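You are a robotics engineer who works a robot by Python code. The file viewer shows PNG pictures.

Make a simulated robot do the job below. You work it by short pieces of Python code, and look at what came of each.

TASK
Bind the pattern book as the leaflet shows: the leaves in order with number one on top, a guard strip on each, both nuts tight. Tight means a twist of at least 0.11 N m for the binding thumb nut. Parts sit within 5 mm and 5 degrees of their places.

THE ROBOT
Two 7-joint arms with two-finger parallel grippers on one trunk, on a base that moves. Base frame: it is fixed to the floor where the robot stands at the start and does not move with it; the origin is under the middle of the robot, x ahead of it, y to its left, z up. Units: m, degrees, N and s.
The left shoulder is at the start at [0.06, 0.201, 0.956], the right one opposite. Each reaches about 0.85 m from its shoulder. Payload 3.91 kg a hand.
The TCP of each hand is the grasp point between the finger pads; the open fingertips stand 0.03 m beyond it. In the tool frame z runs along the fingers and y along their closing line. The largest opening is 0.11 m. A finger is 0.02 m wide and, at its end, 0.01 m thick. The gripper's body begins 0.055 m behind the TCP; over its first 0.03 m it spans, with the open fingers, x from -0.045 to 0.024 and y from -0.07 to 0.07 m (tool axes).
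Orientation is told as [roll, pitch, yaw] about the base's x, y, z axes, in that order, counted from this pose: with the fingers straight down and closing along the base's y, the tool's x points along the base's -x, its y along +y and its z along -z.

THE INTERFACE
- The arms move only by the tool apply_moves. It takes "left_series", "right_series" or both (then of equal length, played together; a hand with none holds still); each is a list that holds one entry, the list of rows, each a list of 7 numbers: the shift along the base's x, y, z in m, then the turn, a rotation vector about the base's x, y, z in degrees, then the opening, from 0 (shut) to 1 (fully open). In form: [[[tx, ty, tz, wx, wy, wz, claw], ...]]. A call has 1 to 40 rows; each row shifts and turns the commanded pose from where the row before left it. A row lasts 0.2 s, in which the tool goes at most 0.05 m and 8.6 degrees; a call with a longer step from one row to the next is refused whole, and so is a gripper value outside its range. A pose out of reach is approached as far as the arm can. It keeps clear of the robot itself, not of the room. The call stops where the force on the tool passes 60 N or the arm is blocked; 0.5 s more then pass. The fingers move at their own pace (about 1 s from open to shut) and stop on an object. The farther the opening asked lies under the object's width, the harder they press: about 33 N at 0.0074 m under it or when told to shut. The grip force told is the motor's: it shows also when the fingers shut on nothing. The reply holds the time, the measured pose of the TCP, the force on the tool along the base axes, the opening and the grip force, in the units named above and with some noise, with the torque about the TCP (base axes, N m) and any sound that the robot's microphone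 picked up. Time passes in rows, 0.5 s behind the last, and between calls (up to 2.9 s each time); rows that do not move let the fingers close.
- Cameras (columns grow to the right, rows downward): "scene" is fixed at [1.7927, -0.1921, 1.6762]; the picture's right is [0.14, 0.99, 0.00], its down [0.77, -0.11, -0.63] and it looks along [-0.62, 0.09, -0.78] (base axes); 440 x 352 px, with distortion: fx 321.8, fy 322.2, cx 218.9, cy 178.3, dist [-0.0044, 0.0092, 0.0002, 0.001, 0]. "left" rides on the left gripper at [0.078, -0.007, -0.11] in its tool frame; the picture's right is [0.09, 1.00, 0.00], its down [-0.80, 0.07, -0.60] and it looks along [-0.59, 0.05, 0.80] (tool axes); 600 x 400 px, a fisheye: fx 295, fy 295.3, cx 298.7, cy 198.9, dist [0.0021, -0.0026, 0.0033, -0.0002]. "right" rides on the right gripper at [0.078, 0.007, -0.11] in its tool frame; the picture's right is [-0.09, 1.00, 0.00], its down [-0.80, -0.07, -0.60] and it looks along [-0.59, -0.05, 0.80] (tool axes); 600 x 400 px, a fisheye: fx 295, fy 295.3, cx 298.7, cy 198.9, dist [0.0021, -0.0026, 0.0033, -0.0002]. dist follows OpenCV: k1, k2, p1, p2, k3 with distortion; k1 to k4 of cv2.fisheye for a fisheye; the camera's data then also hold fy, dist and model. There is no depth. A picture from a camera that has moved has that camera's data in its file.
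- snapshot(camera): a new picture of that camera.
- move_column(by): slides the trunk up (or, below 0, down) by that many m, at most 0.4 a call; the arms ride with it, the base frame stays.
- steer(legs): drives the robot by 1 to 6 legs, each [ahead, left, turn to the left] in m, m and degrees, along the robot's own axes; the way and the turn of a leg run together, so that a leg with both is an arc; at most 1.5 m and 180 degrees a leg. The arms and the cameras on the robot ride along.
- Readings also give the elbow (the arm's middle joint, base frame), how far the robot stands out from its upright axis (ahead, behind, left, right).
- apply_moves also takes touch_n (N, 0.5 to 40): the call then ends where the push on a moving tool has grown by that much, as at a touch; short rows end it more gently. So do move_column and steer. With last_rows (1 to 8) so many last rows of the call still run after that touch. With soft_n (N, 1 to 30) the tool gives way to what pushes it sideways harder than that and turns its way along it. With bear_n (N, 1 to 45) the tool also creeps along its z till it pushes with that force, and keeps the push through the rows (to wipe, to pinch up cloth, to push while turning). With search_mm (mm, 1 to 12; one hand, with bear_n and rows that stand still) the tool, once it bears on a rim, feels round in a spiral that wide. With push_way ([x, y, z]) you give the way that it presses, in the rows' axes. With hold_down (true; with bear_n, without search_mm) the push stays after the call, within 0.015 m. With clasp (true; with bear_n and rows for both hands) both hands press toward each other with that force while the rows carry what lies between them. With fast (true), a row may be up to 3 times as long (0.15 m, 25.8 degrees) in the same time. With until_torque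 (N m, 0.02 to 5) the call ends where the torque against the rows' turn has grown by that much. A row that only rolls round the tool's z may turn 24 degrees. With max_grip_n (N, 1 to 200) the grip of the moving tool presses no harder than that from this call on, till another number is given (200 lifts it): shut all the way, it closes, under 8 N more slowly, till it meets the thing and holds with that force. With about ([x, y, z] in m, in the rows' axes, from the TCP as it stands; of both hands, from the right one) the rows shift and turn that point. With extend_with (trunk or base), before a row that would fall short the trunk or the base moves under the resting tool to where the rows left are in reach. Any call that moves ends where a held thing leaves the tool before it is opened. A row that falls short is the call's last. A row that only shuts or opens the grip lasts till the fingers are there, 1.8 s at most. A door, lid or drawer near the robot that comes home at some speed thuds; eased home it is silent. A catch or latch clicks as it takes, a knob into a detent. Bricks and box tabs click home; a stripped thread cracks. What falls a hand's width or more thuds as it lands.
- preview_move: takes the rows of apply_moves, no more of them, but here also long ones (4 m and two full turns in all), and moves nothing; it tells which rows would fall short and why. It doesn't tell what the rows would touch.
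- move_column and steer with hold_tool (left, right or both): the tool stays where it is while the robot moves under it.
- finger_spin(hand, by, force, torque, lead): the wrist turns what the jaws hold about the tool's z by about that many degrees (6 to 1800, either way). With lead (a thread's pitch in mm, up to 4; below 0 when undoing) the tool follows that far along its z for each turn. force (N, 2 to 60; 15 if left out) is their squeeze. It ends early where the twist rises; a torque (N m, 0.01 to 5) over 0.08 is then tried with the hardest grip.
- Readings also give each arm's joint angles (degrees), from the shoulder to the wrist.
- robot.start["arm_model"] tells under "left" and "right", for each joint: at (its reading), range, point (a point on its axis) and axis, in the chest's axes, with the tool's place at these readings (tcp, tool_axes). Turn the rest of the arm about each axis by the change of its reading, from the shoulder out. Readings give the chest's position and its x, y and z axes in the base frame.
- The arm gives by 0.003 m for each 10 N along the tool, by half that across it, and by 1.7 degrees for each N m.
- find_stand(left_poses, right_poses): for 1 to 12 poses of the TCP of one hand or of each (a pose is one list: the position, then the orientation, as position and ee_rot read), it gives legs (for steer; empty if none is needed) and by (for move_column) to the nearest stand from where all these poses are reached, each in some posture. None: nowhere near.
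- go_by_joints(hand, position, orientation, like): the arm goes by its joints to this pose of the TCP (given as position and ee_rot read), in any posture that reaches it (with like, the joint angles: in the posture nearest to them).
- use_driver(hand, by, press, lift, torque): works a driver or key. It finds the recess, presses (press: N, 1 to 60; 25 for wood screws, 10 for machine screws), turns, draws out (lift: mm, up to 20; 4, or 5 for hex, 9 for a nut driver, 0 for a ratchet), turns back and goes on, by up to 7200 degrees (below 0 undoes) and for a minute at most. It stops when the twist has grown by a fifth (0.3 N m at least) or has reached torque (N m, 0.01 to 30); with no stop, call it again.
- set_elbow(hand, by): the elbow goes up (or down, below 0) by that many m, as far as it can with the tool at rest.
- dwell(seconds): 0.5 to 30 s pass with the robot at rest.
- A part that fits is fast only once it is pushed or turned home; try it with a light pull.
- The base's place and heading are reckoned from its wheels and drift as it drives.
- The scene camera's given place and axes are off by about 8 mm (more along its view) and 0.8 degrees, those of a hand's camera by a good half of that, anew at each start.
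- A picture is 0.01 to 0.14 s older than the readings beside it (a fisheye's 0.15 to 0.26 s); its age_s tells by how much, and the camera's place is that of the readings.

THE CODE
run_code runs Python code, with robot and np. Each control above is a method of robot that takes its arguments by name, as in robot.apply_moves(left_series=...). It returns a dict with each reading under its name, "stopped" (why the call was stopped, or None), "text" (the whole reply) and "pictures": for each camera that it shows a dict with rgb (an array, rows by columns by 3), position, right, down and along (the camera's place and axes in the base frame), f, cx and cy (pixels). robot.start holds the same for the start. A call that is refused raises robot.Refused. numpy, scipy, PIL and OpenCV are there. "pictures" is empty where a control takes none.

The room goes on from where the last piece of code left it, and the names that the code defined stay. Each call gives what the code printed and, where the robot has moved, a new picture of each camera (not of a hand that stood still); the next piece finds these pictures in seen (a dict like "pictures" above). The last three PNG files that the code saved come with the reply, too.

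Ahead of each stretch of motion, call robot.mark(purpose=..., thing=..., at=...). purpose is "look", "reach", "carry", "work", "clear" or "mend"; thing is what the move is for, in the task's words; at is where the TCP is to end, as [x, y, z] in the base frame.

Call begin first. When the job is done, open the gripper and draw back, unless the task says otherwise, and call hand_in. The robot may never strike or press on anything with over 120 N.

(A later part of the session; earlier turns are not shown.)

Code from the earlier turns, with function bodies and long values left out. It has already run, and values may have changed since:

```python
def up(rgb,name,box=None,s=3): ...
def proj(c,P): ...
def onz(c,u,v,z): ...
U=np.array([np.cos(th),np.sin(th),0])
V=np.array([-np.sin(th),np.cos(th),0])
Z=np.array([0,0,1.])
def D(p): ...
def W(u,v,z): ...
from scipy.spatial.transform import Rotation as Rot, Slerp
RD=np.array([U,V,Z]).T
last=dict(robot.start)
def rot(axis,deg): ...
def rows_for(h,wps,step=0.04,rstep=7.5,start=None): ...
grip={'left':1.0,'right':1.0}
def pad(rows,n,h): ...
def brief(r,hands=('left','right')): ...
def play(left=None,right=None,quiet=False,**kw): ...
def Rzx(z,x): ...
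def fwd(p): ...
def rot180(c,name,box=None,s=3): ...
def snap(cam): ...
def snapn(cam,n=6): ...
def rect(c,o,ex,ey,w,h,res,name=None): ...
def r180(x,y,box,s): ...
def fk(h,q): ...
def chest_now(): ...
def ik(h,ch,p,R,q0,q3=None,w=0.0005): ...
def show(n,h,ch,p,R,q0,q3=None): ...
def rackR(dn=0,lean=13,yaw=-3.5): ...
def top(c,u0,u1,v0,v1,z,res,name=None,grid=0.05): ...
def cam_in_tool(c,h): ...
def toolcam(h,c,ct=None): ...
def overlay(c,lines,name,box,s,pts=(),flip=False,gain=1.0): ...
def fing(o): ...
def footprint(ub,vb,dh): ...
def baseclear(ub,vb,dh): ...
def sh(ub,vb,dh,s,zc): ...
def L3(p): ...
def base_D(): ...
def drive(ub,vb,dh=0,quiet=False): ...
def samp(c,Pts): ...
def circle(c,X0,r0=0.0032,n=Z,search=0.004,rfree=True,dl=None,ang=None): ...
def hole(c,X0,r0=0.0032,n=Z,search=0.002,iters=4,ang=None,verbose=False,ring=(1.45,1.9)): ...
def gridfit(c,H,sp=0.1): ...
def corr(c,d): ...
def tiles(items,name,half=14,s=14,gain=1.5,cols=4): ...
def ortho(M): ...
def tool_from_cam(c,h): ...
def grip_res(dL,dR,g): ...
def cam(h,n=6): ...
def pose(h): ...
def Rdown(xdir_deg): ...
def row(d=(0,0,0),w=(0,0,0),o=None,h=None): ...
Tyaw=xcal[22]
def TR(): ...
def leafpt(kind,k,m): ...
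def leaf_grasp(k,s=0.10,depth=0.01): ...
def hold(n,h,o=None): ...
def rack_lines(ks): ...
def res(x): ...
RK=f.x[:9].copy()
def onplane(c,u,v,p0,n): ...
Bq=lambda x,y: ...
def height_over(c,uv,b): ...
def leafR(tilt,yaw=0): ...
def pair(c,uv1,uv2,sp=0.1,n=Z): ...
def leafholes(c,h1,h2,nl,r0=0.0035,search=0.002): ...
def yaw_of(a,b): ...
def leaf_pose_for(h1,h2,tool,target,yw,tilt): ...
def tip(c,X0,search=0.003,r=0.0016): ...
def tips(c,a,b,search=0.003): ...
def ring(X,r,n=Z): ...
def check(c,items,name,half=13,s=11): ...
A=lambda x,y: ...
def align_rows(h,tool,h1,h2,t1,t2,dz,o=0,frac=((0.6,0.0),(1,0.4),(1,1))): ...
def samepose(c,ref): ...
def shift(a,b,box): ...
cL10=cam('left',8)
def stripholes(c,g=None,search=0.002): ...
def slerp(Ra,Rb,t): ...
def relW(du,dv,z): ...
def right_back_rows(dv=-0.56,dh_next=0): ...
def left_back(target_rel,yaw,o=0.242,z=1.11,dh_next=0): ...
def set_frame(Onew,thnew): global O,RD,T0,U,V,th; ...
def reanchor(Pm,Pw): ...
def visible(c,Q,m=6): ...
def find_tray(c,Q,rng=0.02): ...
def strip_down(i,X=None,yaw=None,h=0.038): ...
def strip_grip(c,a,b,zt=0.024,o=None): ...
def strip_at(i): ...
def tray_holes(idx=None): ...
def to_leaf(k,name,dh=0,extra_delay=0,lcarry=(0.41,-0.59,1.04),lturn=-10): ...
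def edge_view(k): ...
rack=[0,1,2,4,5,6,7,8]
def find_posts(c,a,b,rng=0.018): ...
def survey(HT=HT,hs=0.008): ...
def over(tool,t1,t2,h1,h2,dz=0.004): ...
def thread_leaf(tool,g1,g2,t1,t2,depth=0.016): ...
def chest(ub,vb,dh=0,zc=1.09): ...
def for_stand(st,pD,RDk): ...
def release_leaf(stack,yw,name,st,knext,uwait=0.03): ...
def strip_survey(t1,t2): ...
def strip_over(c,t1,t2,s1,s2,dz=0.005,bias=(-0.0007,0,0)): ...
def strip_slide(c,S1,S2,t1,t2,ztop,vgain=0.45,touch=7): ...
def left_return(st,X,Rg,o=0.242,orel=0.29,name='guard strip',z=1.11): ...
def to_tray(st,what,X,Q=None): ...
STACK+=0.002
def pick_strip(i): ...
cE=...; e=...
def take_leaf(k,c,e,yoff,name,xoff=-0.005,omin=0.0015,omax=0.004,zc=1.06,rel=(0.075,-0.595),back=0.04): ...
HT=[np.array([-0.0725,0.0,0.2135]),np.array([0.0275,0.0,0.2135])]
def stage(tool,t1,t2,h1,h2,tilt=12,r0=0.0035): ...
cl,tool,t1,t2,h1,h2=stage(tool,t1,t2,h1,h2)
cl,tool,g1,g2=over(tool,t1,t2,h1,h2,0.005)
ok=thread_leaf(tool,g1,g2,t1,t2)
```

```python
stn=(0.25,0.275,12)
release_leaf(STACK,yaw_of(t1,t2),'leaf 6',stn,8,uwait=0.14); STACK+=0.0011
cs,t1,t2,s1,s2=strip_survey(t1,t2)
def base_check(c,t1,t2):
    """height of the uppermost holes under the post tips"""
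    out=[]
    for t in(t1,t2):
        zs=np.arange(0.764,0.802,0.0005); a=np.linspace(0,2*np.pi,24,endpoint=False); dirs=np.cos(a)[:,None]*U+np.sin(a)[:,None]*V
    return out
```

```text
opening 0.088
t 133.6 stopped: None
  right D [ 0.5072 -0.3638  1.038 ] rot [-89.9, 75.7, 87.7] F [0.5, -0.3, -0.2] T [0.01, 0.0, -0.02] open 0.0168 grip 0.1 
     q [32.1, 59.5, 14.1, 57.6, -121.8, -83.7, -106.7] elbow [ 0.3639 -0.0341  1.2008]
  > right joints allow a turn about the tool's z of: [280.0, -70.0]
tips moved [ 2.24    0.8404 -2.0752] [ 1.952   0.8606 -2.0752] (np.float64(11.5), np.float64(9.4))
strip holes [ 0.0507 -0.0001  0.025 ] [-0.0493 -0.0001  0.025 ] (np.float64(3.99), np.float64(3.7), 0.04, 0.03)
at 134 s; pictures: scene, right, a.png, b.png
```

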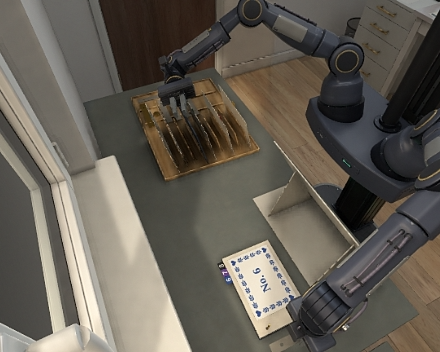

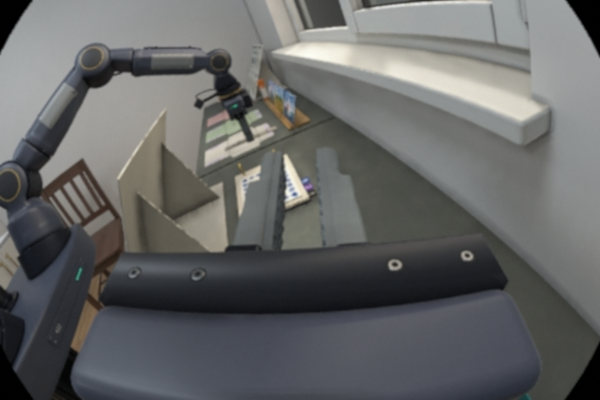

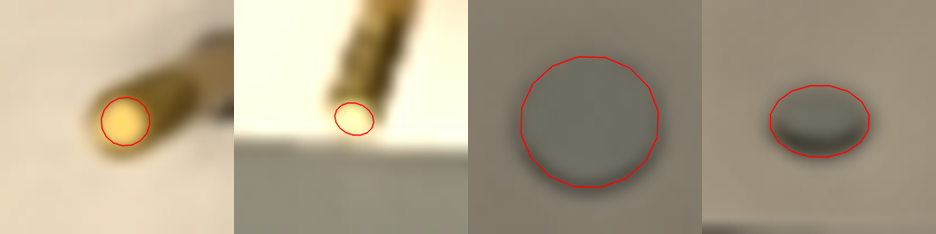

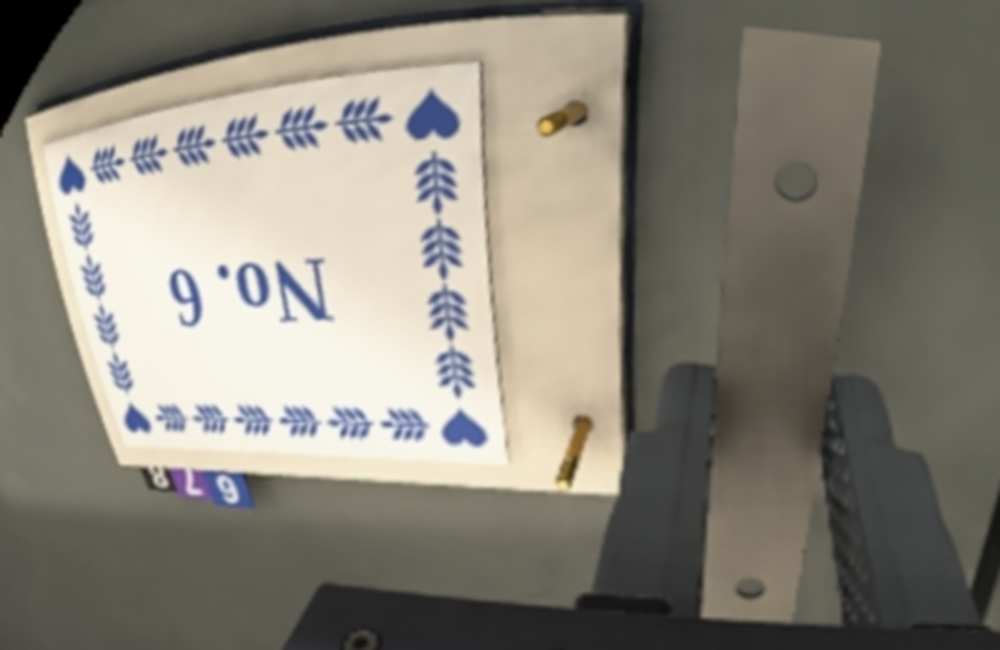

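```python
def tips_z(c,a,b,z,search=0.003):
    a=np.array([a[0],a[1],z]); b=np.array([b[0],b[1],z])
    a2,sa=tip(c,a,search)
    # far post: centre line of its brass end, found by colour across the post
    d=(b-a)/np.linalg.norm(b-a); n=np.cross(Z,d); g=np.arange(-0.007,0.00701,0.0002); X=a2+d*0.1
    I=np.mean([samp(c,X-Z*h+g[:,None]*n) for h in(0.003,0.005,0.007,0.009)],0); y=1-I[:,2]/I[:,0]; y=np.maximum(y-(y.min()+0.5*(y.max()-y.min())),0)
    off=(g*y).sum()/y.sum(); b2=X+n*off; b2=a2+(b2-a2)/np.linalg.norm(b2-a2)*0.1
    return a2,b2,(round(sa,1),round(off*1e3,2))
def strip_survey(t1,t2):
    c=cam('left',8); a,b,q=tips_z(c,t1,t2,t1[2]); print('tips moved',RD.T@(a-t1)*1e3,RD.T@(b-t2)*1e3,q,yaw_of(a,b))
    s1,s2,q=stripholes(c); print('strip holes',s1,s2,q); p,R=c['tool']
    check(c,[(a,0.0016,Z),(b,0.0016,Z),(p+R@s1,0.0035,Z),(p+R@s2,0.0035,Z)],'b.png',s=9)
    up(c['rgb'],'c.png',(0,0,400,260),2)
    return c,a,b,s1,s2
cs,t1,t2,s1,s2=strip_survey(W(1.1263,-0.3022,0.8101),W(1.1194,-0.4019,0.8101))
cs2,S1,S2=strip_over(cs,t1,t2,s1,s2,bias=(-0.0008,0.0005,0))
```

```text
tips moved [2.75 1.1  0.  ] [2.02   1.0915 0.    ] (np.float64(11.7), np.float64(-0.73)) -4.375922917748124
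strip holes [ 0.0507 -0.0001  0.025 ] [-0.0493 -0.0001  0.025 ] (np.float64(3.99), np.float64(3.71), 0.04, 0.03)
shift [-54.3185   8.092  -26.779 ] turn -0.04
over [-2.6198 -0.9665  5.1385] [-2.4137 -0.9817  4.867 ]
at 135 s; pictures: scene, left, b.png, c.png, a.png
```

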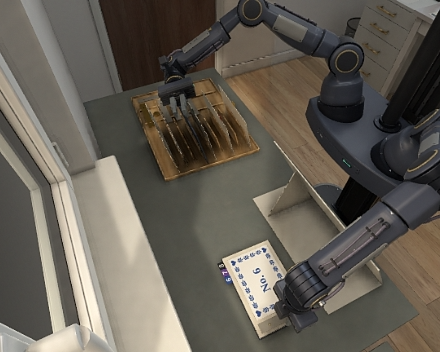

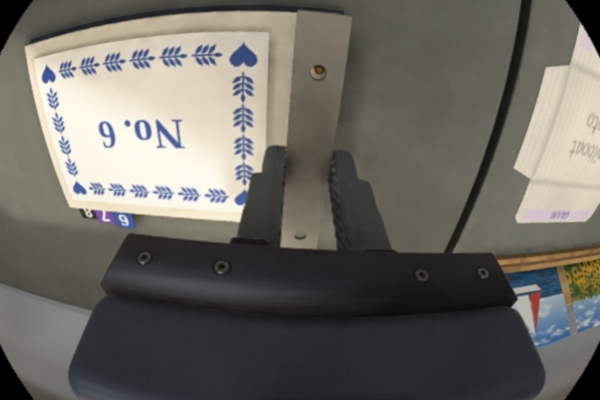

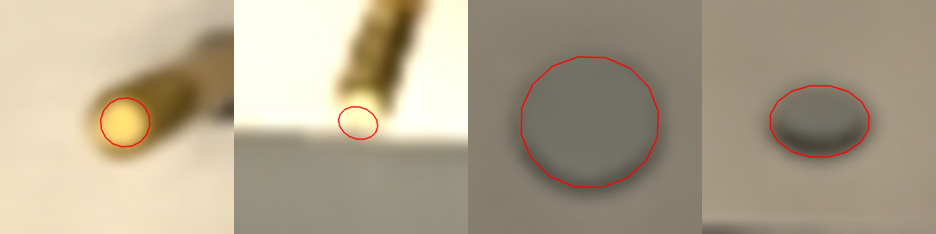

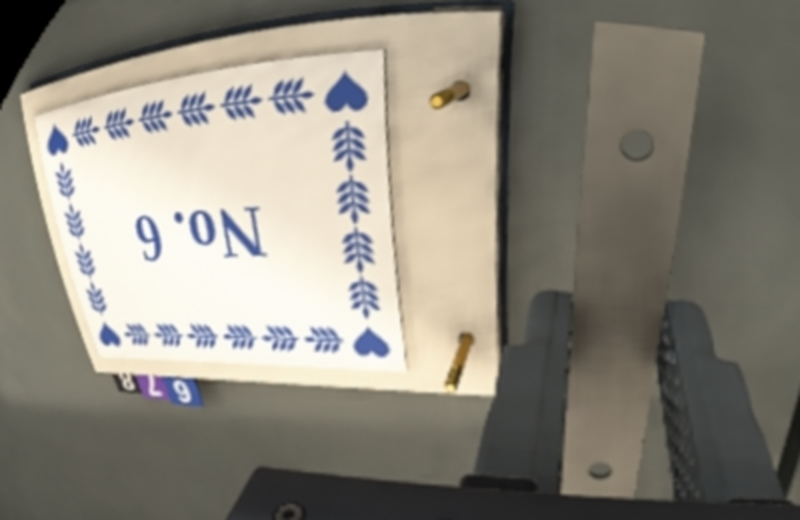

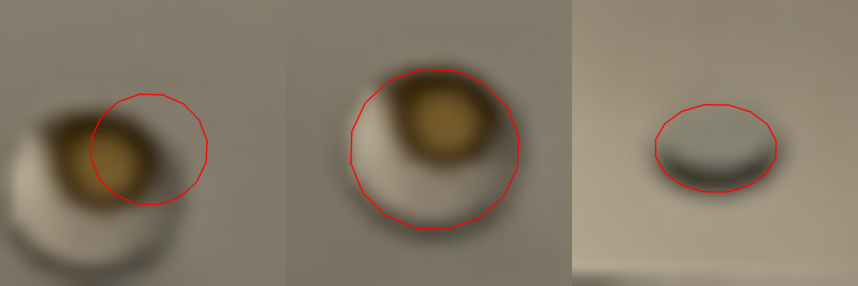

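```python
def seen_tip(c,S1,t1):
    X=np.array([S1[0],S1[1],t1[2]]); ta,sa=tip(c,X,0.0022,r=0.0016); print('seen tip vs hole',RD.T@(ta-S1)*1e3,'vs reckoned',RD.T@(ta-t1)*1e3,round(sa,1))
    check(c,[(ta,0.0016,Z),(S1,0.0035,Z)],'b.png',s=11); return ta,sa
ta,sa=seen_tip(cs2,S1,t1)
if sa>3:
    dd=ta-t1; t1,t2=t1+dd,t2+dd+U*0.0002
    ok=strip_slide(cs2,S1,S2,t1,t2,STACK+0.0095,vgain=0.7)
```

```text
seen tip vs hole [-2.3    -1.     -5.1385] vs reckoned [-4.9198 -1.9665  0.    ] 8.3
t 136.8 stopped: stopped in row 4 (left hand): the force on the tool changed by as much as was asked; the commanded pose now lies on the row's line, as far along as the tool got
  left D [ 1.1214 -0.3536  0.8348] rot [0.0, -0.1, -78.8] F [-0.3, -0.1, -0.3] T [0.01, 0.0, 0.02] open 0.0232 grip 23.1 
     q [18.7, 59.6, 1.7, 61.3, -25.2, 55.1, -6.1] elbow [ 1.1134 -0.095   1.2198]
  > left joints allow a turn about the tool's z of: [180.0, -210.0]
  > stopped in row 4 (left hand): the force on the tool changed by as much as was asked; the commanded pose now lies on the row's line, as far along as the tool got
now [ 2.3951  0.4463 -0.4265] [ 2.1047  0.4534 -0.281 ]
at 137 s; pictures: scene, left, b.png, a.png
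```

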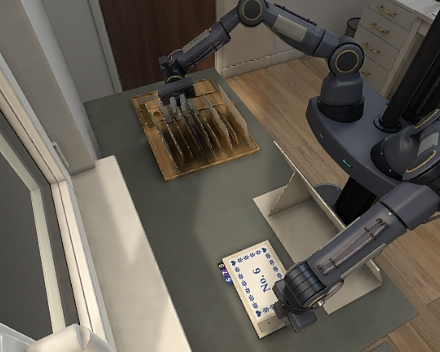

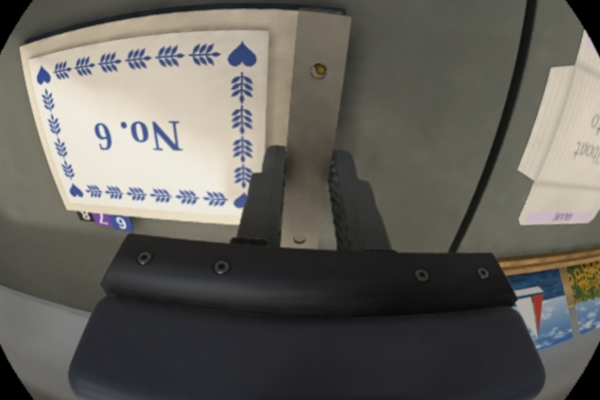

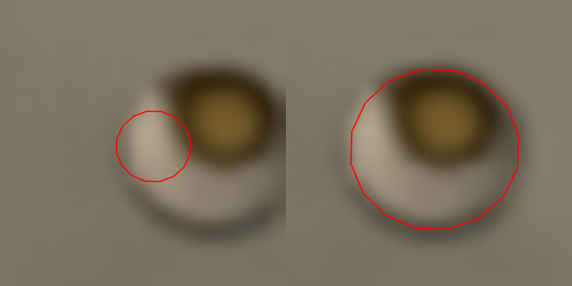

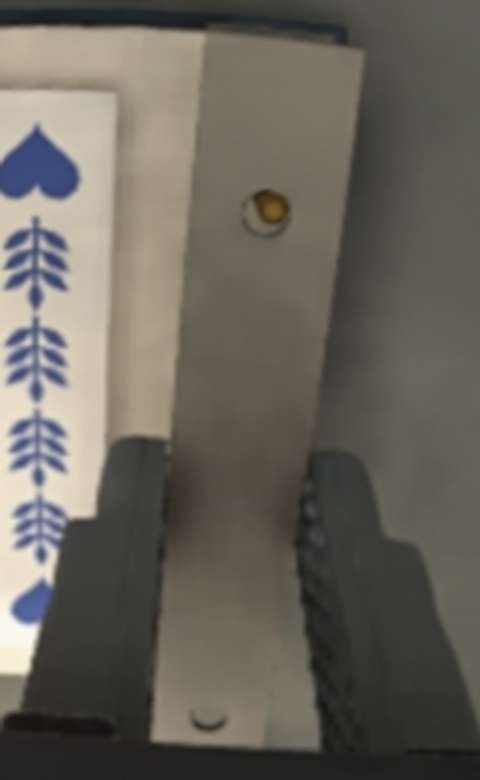

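```python
c=cam('left',10); p,R=c['tool']
def strip_pose(c,verbose=True):
    """near hole, far hole and near end -> place and tilt in the tool frame"""
    p,R=c['tool']; a,b,q=stripholes(c); A_,B_=p+R@a,p+R@b
    e=(A_-B_)/0.1; n=np.cross(R[:,2],e); g=np.arange(0.018,0.036,0.0001)
    I=np.mean([samp(c,A_+g[:,None]*e+n*y) for y in np.linspace(-0.008,0.008,9)],0); d=np.linalg.norm(np.gradient(I,axis=0),axis=1); 
    ge=g[np.argmax(d)]
    if verbose: print('holes',a,b,q,'end at',ge)
    return a,b,ge
strip_pose(cs); strip_pose(cs2); strip_pose(c)
tiles([(cs2,318,72),(c,318,72),(cs2,300,236),(c,300,236)],'a.png',half=13,s=13)
up(cam('right')['rgb'],'b.png',(215,110,315,200),8)
```

```text
holes [ 0.0507 -0.0001  0.025 ] [-0.0493 -0.0001  0.025 ] (np.float64(3.99), np.float64(3.71), 0.04, 0.03) end at 0.02749999999999994
holes [0.0502 0.     0.0256] [-0.0498  0.      0.0256] (np.float64(3.79), np.float64(3.83), 0.1, 0.05) end at 0.028399999999999936
holes [0.0534 0.0004 0.0186] [-0.0465 -0.0007  0.0186] (np.float64(2.4), np.float64(3.92), 0.07, 0.08) end at 0.024899999999999957
at 137 s; pictures: a.png, b.png
```

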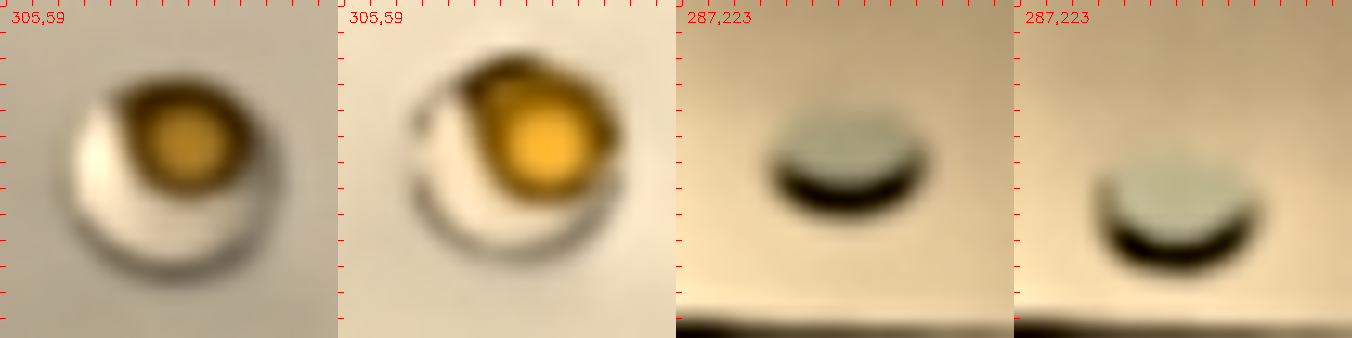

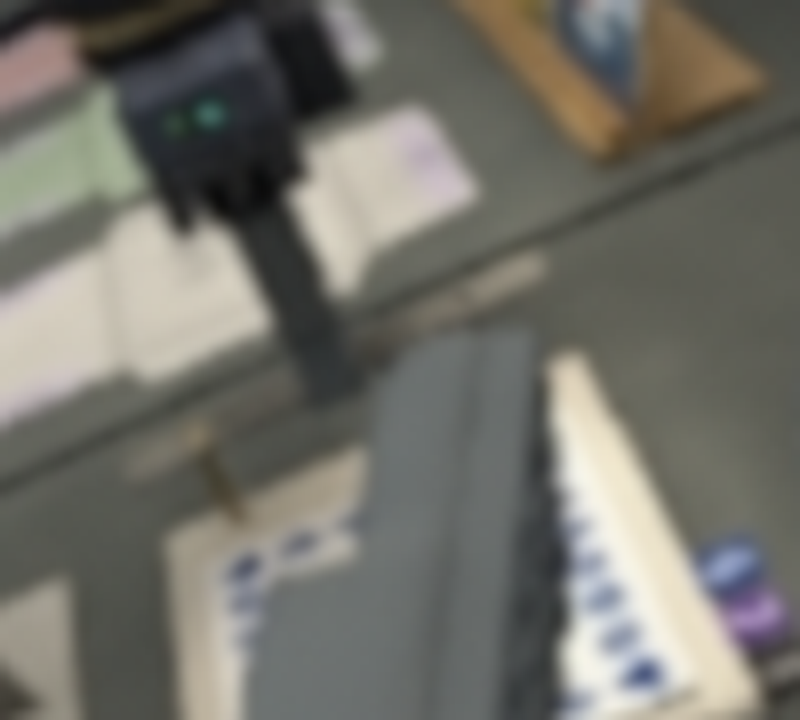

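```python
robot.mark(purpose='mend',thing='guard strip',at=L3(p+U*0.002+Z*0.002))
r=play(left=[row((0.0035,0.0003,0.002),(0,0,0.2),o=0)])
c2=cam('left',10); print(RD.T@(c2['tool'][0]-p)*1e3, yaw_of(c2['tool'][1][:,0],0*U),yaw_of(R[:,0],0*U))
tiles([(c,318,72),(c2,318,72),(c,300,236),(c2,300,236)],'a.png',half=13,s=13)
```

```text
t 137.4 stopped: None
  left D [ 1.1251 -0.3523  0.8361] rot [0.1, -0.1, -78.4] F [-0.6, 0.7, 0.8] T [0.0, -0.01, 0.02] open 0.0232 grip 22.3 
     q [18.9, 59.4, 1.6, 61.2, -25.0, 55.2, -6.0] elbow [ 1.1162 -0.0941  1.2195]
  > left joints allow a turn about the tool's z of: [180.0, -210.0]
[1.7287 0.4349 1.1401] -3.8071442459282836 -4.401804278298262
at 137 s; pictures: scene, a.png
```

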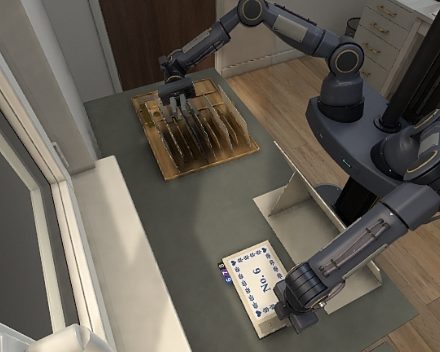

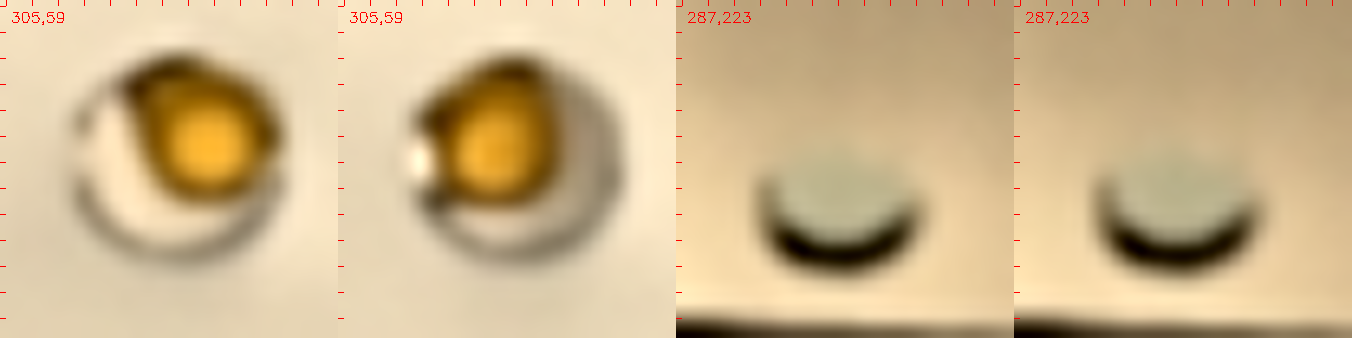

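```python
def board_yaw(c,t1,yw,z=0.7635,span=(-0.17,-0.03)):
    eu=rot(Z,yw)@U; ev=rot(Z,yw)@V; pts=[]
    for s in np.linspace(*span,15):
        X=np.array([t1[0],t1[1],z])+eu*s+ev*0.030; g=np.arange(-0.004,0.008,0.0001)
        I=np.mean([samp(c,X+eu*k+g[:,None]*ev) for k in(-0.003,0,0.003)],0); y=I[:,1]+I[:,0]-1.0*I[:,2]
        if proj(c,X+ev*0.008)[0][1]<1: continue
        d=np.gradient(y); j=np.argmax(d); w=np.maximum(d[max(j-12,0):j+13],0)**2; pts.append((s,(g[max(j-12,0):j+13]*w).sum()/w.sum()))
    pts=np.array(pts); k=np.polyfit(pts[:,0],pts[:,1],1)
    return yw+np.degrees(k[0]),k[1]*1e3,np.std(pts[:,1]-np.polyval(k,pts[:,0]))*1e3,len(pts)
tt=W(1.1263,-0.3022,0.8101)
for n,cc in(('stage',cl),('survey',cs),('over',cs2),('now',c2)): print(n,board_yaw(cc,tt,-4),'tool yaw',yaw_of(cc['tool'][1][:,0],0*U))
print('trip1',board_yaw(cL10,cL10['position']+0*U if False else onz(cL10,214.98,48.68,0.809),yaw_of(onz(cL10,214.98,48.68,0.809),onz(cL10,221.67,193.64,0.809))),yaw_of(onz(cL10,214.98,48.68,0.809),onz(cL10,221.67,193.64,0.809)))
```

```text
stage (np.float64(-4.38669169603585), np.float64(0.1317681571253768), np.float64(0.08922397511328738), 9) tool yaw -4.2388365787911715
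survey (np.float64(-3.89186125457701), np.float64(0.9803194927309946), np.float64(0.05312840367326266), 10) tool yaw -4.314395303204533
over (np.float64(-3.686448003790118), np.float64(0.5319991615442798), np.float64(0.023410167081223184), 6) tool yaw -4.2315017013524985
now (np.float64(-3.7834893901623623), np.float64(0.9076282502918096), np.float64(0.03768604599949833), 6) tool yaw -3.8071442459282836
trip1 (np.float64(-2.3878353468029068), np.float64(0.5621095930920689), np.float64(0.03515291016911817), 8) -2.703973860880169
at 137 s; pictures: none, as the robot has not moved
```

```python
robot.mark(purpose='carry',thing='guard strip onto the posts',at=L3(c2['tool'][0]-Z*0.027))
p,R=c2['tool']; dz=(STACK+0.0105+0.025)-p[2]; print(dz)
r=play(left=[row((-0.0011,0.0002,-0.0005),(0,0,-0.2),o=0),row((0,0,-0.002),o=0),row((0,0,-0.003),o=0),row((0,0,-0.004),o=0)]+[row((0,-0.0003,(dz+0.0095)/3),o=0)]*3,touch_n=6)
c3=cam('left',6); up(c3['rgb'],'a.png',(230,0,390,260),3)
```

```text
-0.027464998156917275
t 139.4 stopped: None
  left D [ 1.1239 -0.3525  0.8085] rot [0.2, -0.1, -78.4] F [-0.7, 0.3, -0.3] T [-0.04, 0.0, 0.0] open 0.0232 grip 23.0 
     q [19.6, 62.6, 1.1, 60.4, -25.3, 52.8, -5.9] elbow [ 1.1128 -0.0998  1.2022]
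  > left joints allow a turn about the tool's z of: [180.0, -210.0]
at 139 s; pictures: scene, left, a.png
```

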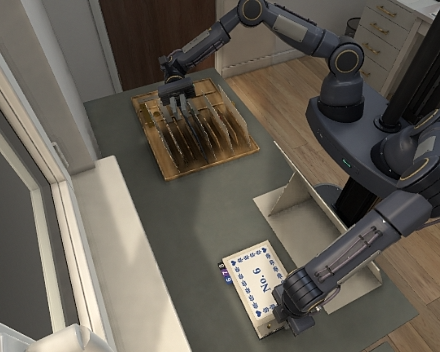

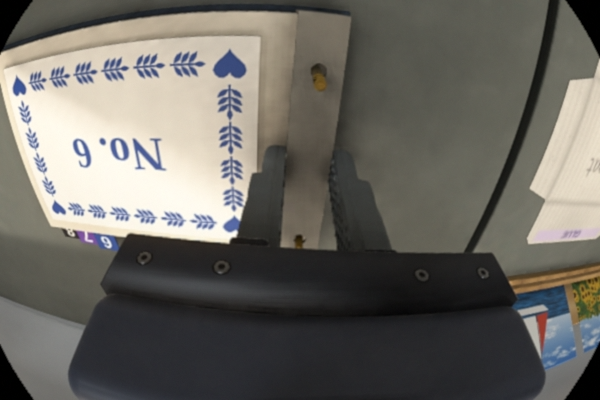

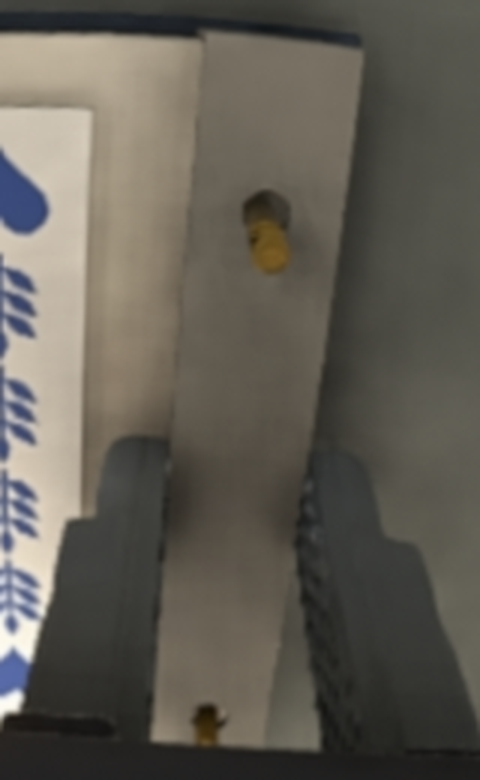

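```python
def seen_tip(c,S1,t1,search=0.003):
    X=np.array([S1[0],S1[1],t1[2]]); g=np.arange(-search,search+1e-9,0.0001); C=X+np.array([x*U+y*V for x in g for y in g])
    a=np.linspace(0,2*np.pi,10,endpoint=False); dirs=np.cos(a)[:,None]*U+np.sin(a)[:,None]*V
    I=samp(c,C[:,None]+0.0009*dirs); s=(I[...,0]-I[...,2]).mean(1); ta=C[np.argmax(s)]
    print('seen tip vs hole',RD.T@(ta-S1)*1e3,'vs reckoned',RD.T@(ta-t1)*1e3,round(s.max(),1))
    check(c,[(ta,0.0016,Z),(S1,0.0035,Z)],'b.png',s=11); return ta,s.max()
pp,RR_=cs2['tool']; seen_tip(cs2,pp+RR_@s1,t1)
left_return(stn,strip_at(3),Rdown(180+Tyaw)); STACK+=0.002
cT=to_tray(stn,'guard strip and leaf 5',strip_at(3))
```

```text
seen tip vs hole [ 0.7     0.2    -5.1385] vs reckoned [3.  1.2 0. ] 58.6
Traceback (most recent call last):
  File "code72", line 9, in <module>
    left_return(stn,strip_at(3),Rdown(180+Tyaw)); STACK+=0.002
    ~~~~~~~~~~~^^^^^^^^^^^^^^^^^^^^^^^^^^^^^^^^^
  File "code60", line 11, in left_return
    play(left=lr)
    ~~~~^^^^^^^^^
  File "code6", line 31, in play
    r=upd(robot.apply_moves(**a,**kw))
          ~~~~~~~~~~~~~~~~~^^^^^^^^^^
Refused: row 7 steps farther than a row can; nothing moved
at 140 s; pictures: scene, left, b.png, c.png
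```

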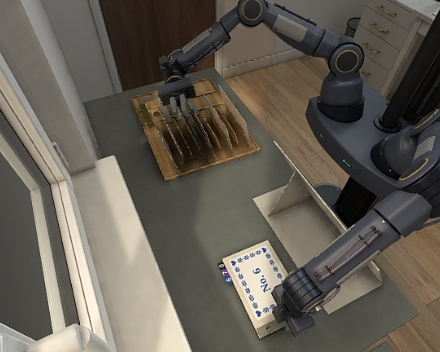

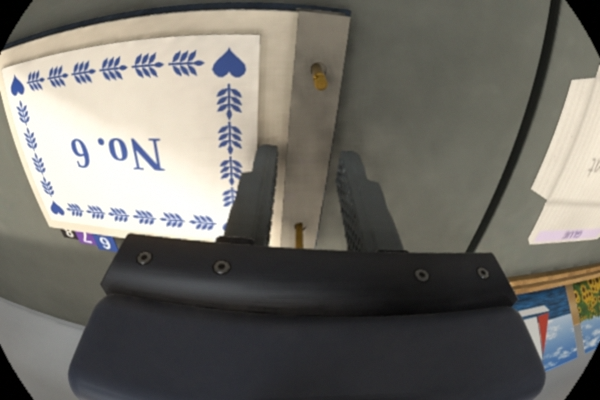

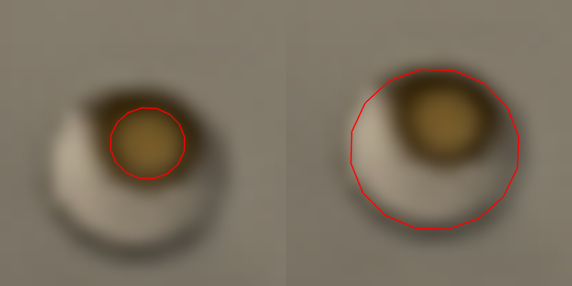

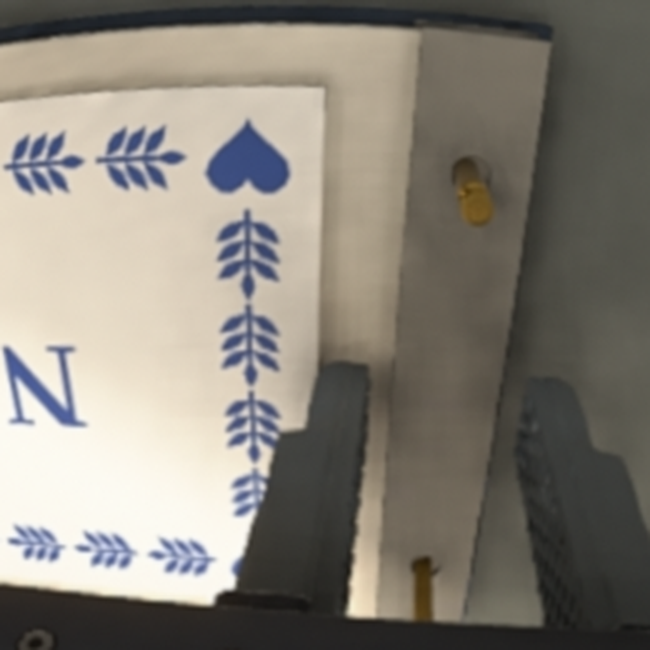

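```python
def rows_for(h,wps,step=0.04,rstep=7.5,start=None):
    p0,Rr0=pose(h) if start is None else start[:2]
    out=[]
    for w in wps:
        p,R,o=w[:3]; p=np.array(p,float)
        rv=Rot.from_matrix(R@Rr0.T).as_rotvec(); L_=np.linalg.norm(p-p0); A_=np.degrees(np.linalg.norm(rv))
        n=w[3] if len(w)>3 and w[3] else max(1,int(np.ceil(max(L_/step,A_/rstep))))
        n=max(n,int(np.ceil(L_/0.0495)),int(np.ceil(A_/8.5)))
        out+=[[*((p-p0)/n),*np.degrees(rv/n),o]]*n
        p0,Rr0=p,R
    return [[float(x) for x in r] for r in out]
def left_return(st,X,Rg,o=0.242,orel=0.29,name='guard strip',z=1.11,du=0.005):
    p,R=pose('left'); pD=D(X); pw,Rw=for_stand(st,(pD[0]+du,pD[1],z),Rg)
    robot.mark(purpose='clear',thing=name,at=L3(pw))
    if abs(grip['left']-orel)>0.01:
        play(left=[row(o=orel)],quiet=True)
        cA=cam('left',4); up(cA['rgb'],'c.png',(130,0,390,260),2.5)
    p2=p+0.12*(pw-p); p2[2]=1.03
    p3=p+0.4*(pw-p); p3[2]=z
    lr=rows_for('left',[(p+Z*0.012,R,orel,1),(p+Z*0.05,R,orel,1),(p2,slerp(R,Rw,0.2),o,4),(p3,slerp(R,Rw,0.48),o,3),(pw,Rw,o,6)],start=(p,R))
    t=robot.preview_move(left_series=[lr])['text']; assert t.startswith('every row'),t
    play(left=lr)
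left_return(stn,strip_at(3),Rdown(180+Tyaw)); STACK+=0.002
cT=to_tray(stn,'guard strip and leaf 5',strip_at(3))
```

```text
t 144.0 stopped: None
  left D [ 0.6295 -0.2029  1.1128] rot [0.3, -0.1, -2.7] F [0.7, -0.4, 0.5] T [0.02, 0.03, -0.01] open 0.0272 grip 0.1 
     q [-46.7, 52.2, -5.7, 57.9, -10.1, 84.0, 119.0] elbow [0.8599 0.0123 1.3529]
  > left joints allow a turn about the tool's z of: [310.0, -60.0]
leg [-0.063 -0.528 14.312] base [ 0.2702  0.2711 12.0881]
coarse [42.7102 -0.25   -0.0025  0.0015]
drift [-2.5  1.7] mm -0.34 deg; residuals [0.8 0.2 0.5 0.1 0.2 0.6 0.5 0.1]
[ 0.2696  0.2697 12.425 ]
at 147 s; pictures: scene, right, left, b.png
```

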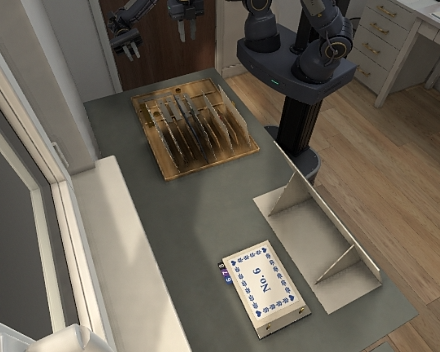

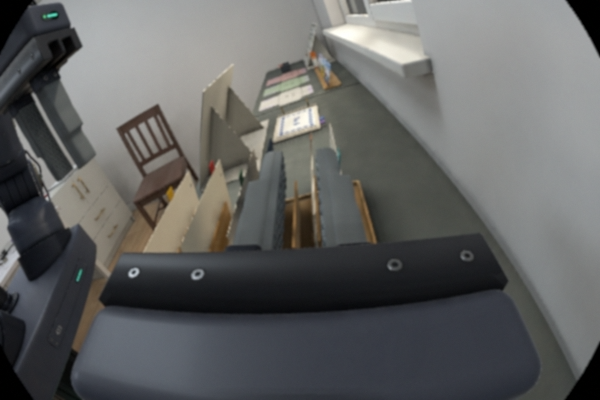

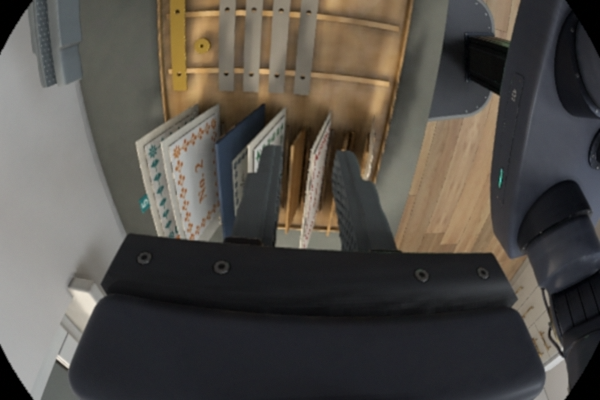

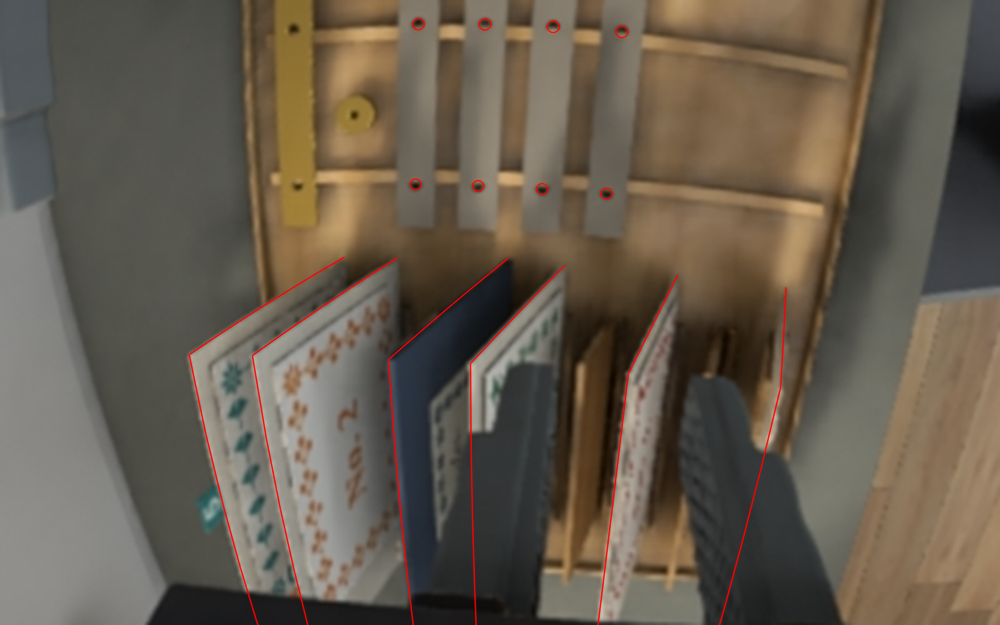

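```python
ok=pick_strip(3); print(ok)
if ok: cE,e=to_leaf(8,'leaf 5',lcarry=(0.41,-0.58,1.125))
```

```text
t 149.2 stopped: None
  left D [ 0.2132 -0.2063  0.814 ] rot [-0.2, -0.2, 11.4] F [-0.2, -0.1, 0.2] T [0.02, -0.01, 0.01] open 0.0272 grip 0.1 
     q [-42.6, 77.5, -7.1, 70.0, -12.1, 46.1, 123.5] elbow [ 0.3507 -0.0228  1.2362]
  > left joints allow a turn about the tool's z of: [320.0, -80.0]
holes in tool [ 0.0532 -0.001   0.0371] [-0.0468 -0.0011  0.0371] (np.float64(3.68), np.float64(3.34), 0.07, 0.04)
near-view offset [-4.2783  0.9249 -0.7089]
shift [ -3.1844  -0.8936 -12.2804] turn -0.06900330452924974
t 151.1 stopped: None
  left D [ 0.2102 -0.208   0.8047] rot [-0.1, -0.3, 11.4] F [-0.4, 1.2, 0.3] T [0.03, 0.0, 0.01] open 0.0231 grip 23.3 
     q [-42.5, 79.3, -7.1, 68.4, -11.9, 46.1, 123.5] elbow [ 0.3454 -0.0257  1.2269]
  > left joints allow a turn about the tool's z of: [320.0, -80.0]
(array([0.0503, 0.    , 0.0273]), array([-0.0497, -0.0001,  0.0273]), (np.float64(3.74), np.float64(3.39), 0.05, 0.03))
True
every row is in reach
t 155.7 stopped: None
  left D [ 0.7975 -0.2073  1.1248] rot [0.0, 0.3, -64.1] F [0.4, -0.1, 0.7] T [0.0, -0.05, -0.02] open 0.0231 grip 23.0 
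     q [12.9, 40.7, 0.9, 41.5, -20.3, 93.3, -15.7] elbow [0.6578 0.0756 1.3156]
  right D [ 0.2547 -0.4025  0.8688] rot [-90.2, 75.7, 101.0] F [-0.6, 0.3, 0.7] T [0.01, 0.02, 0.0] open 0.0168 grip 0.1 
     q [27.3, 83.3, 12.1, 46.3, -120.1, -77.5, -118.2] elbow [-0.0057 -0.1589  1.0736]
  > left joints allow a turn about the tool's z of: [160.0, -200.0]
  > right joints allow a turn about the tool's z of: [290.0, -60.0]
leaf edge in tool [-0.0009  0.0008  0.0487]
at 156 s; pictures: scene, right, left, a.png
```

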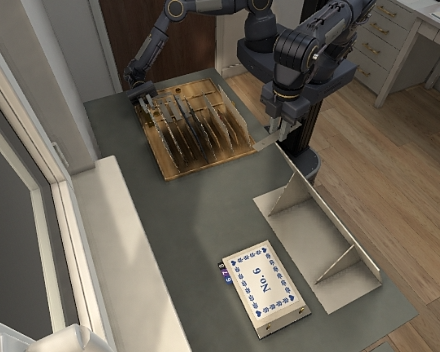

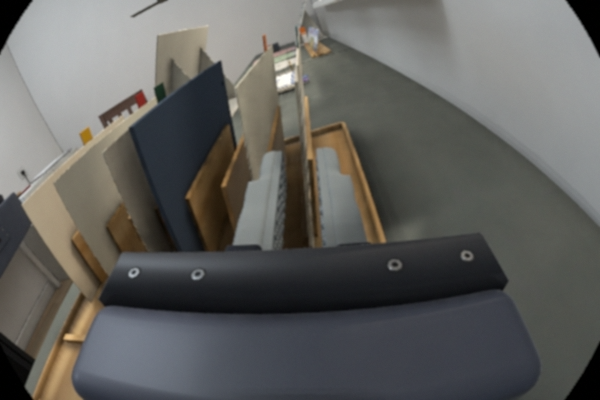

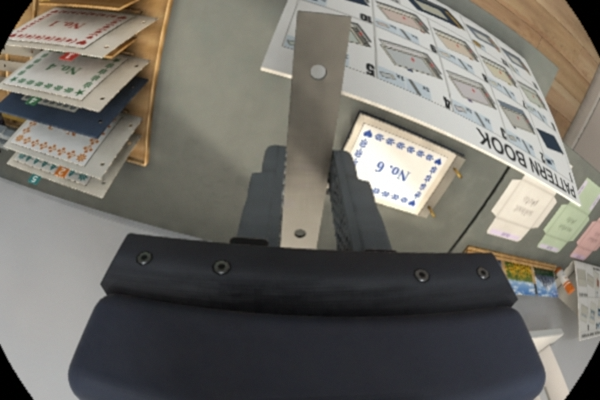

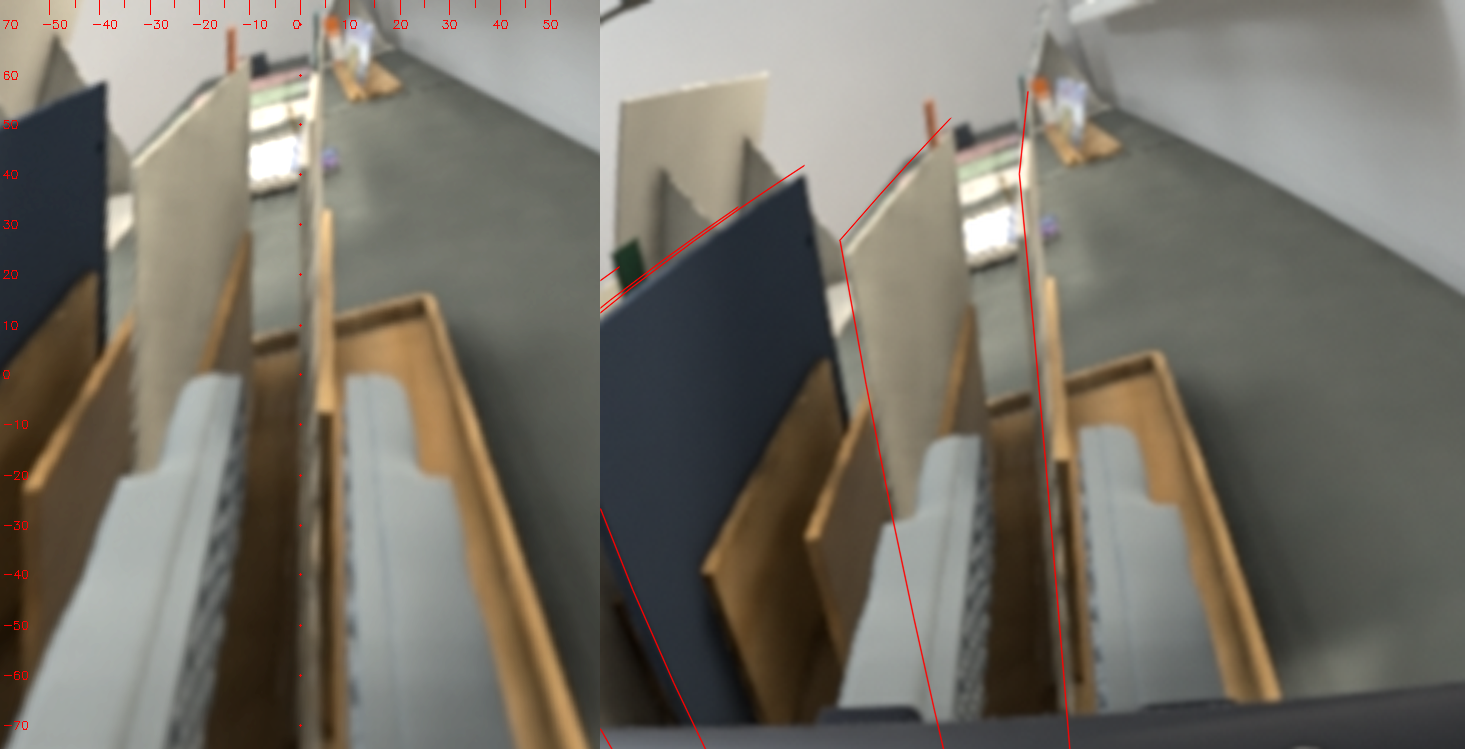

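```python
ok=take_leaf(8,cE,e,0.0015,'leaf 5',xoff=-0.003,zc=1.115,back=0.0); print(ok)
if ok:
    r=drive(0.79,0.252,-2,quiet=True); print(r['stopped'])
    cl,tool,t1,t2,h1,h2=survey(HT); print(stripholes(cl,[(0.05,0,0.027),(-0.05,0,0.027)]))
```

```text
t 157.7 stopped: None
  right D [ 0.3117 -0.4071  0.864 ] rot [-89.8, 75.8, 101.9] F [-1.4, 2.9, 0.7] T [0.09, -0.05, 0.05] open 0.0025 grip 33.2 
     q [22.6, 86.4, 14.8, 44.0, -120.0, -72.5, -117.4] elbow [ 0.0265 -0.1653  1.062 ]
  > right joints allow a turn about the tool's z of: [290.0, -60.0]
every row is in reach
t 161.4 stopped: None
  right D [ 0.4759 -0.2948  1.1156] rot [-78.4, 0.0, 115.9] F [0.4, -1.3, -0.2] T [-0.02, 0.03, 0.01] open 0.0024 grip 32.9 
     q [-6.7, 53.3, 7.1, 69.0, -117.9, -61.2, -22.5] elbow [ 0.1048 -0.1024  1.2907]
  > right joints allow a turn about the tool's z of: [200.0, -170.0]
True
leg [  0.064   0.515 -14.425] base [ 0.7811  0.25   -2.775 ]
None
coarse posts 0.225 [ 1.1285 -0.3085  0.809 ] [ 1.1205 -0.4083  0.809 ]
tips [ 1.1271 -0.3095  0.8095] [ 1.1197 -0.4092  0.8095] (np.float64(8.5), np.float64(5.3)) -4.26704159706349
holes [ 1.0473 -0.2914  1.072 ] [ 1.0387 -0.391   1.072 ] (np.float64(3.54), np.float64(3.33), 0.03, 0.05) in tool [-0.0713  0.0004  0.214 ] [0.0287 0.0009 0.2128]
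(array([0.0501, 0.    , 0.0273]), array([-0.0499, -0.0001,  0.0273]), (np.float64(3.92), np.float64(3.75), 0.06, 0.04))
at 164 s; pictures: scene, right, left, a.png
```

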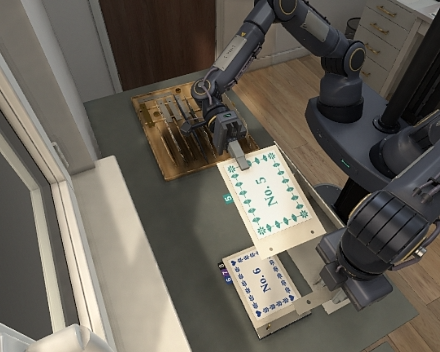

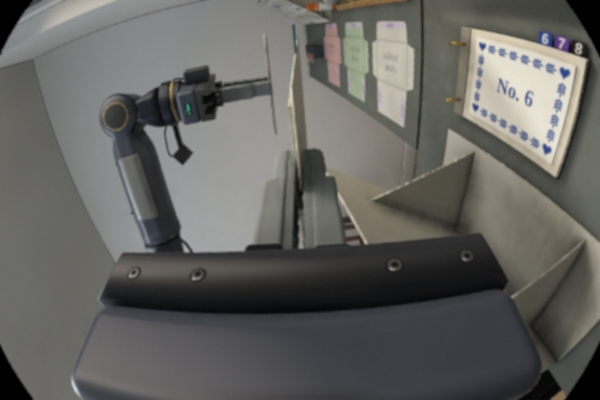

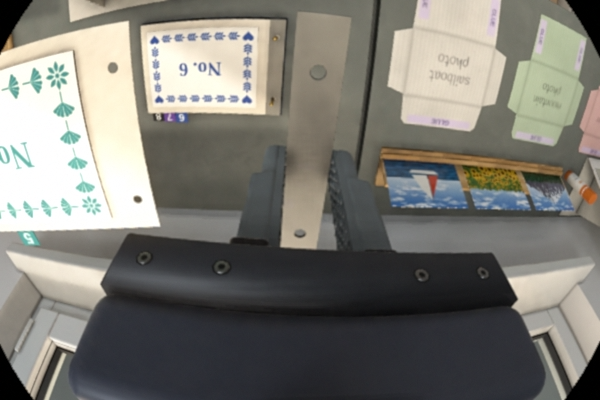

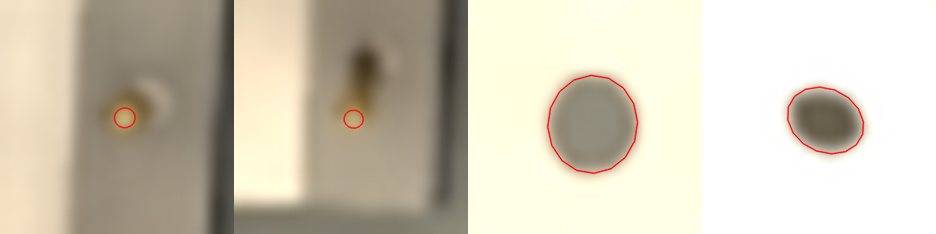

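```python
cl,tool,t1,t2,h1,h2=stage(tool,t1,t2,h1,h2); cst=cl
cl,tool,g1,g2=over(tool,t1,t2,h1,h2,0.005)
```

```text
t 166.8 stopped: None
  left D [ 1.1779 -0.3641  0.8652] rot [0.1, -0.2, -78.9] F [0.4, 0.2, -0.6] T [-0.03, 0.01, 0.0] open 0.0231 grip 22.9 
     q [21.6, 57.5, -1.1, 55.5, -20.4, 60.5, -14.6] elbow [ 1.1245 -0.0949  1.2263]
  right D [ 0.8901 -0.3672  0.8685] rot [-78.1, 0.0, 101.5] F [0.9, 0.4, -1.1] T [-0.02, 0.02, -0.02] open 0.0024 grip 33.3 
     q [-4.1, 87.6, 7.3, 50.2, -115.1, -58.5, -39.9] elbow [ 0.5793 -0.1387  1.1127]
  > left joints allow a turn about the tool's z of: [170.0, -210.0]
  > right joints allow a turn about the tool's z of: [210.0, -140.0]
coarse posts 0.396 [ 1.1296 -0.307   0.8095] [ 1.1217 -0.4067  0.8095]
tips [ 1.1277 -0.3074  0.8097] [ 1.1204 -0.4071  0.8097] (np.float64(16.8), np.float64(13.3)) -4.177152738120578
holes [ 1.1038 -0.3079  0.8248] [ 1.097  -0.4077  0.8248] (np.float64(3.53), np.float64(3.47), 0.04, 0.04) in tool [-0.0717 -0.0012  0.2117] [ 0.0283 -0.0012  0.2112]
shift [ 23.6508   1.5044 -10.1154] turn -0.26
over (np.float64(3.53), np.float64(3.49), 0.08, 0.07) [1.0697 0.5555 5.077 ] [1.32   0.5376 5.077 ]
at 168 s; pictures: scene, right, left, a.png, b.png
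```

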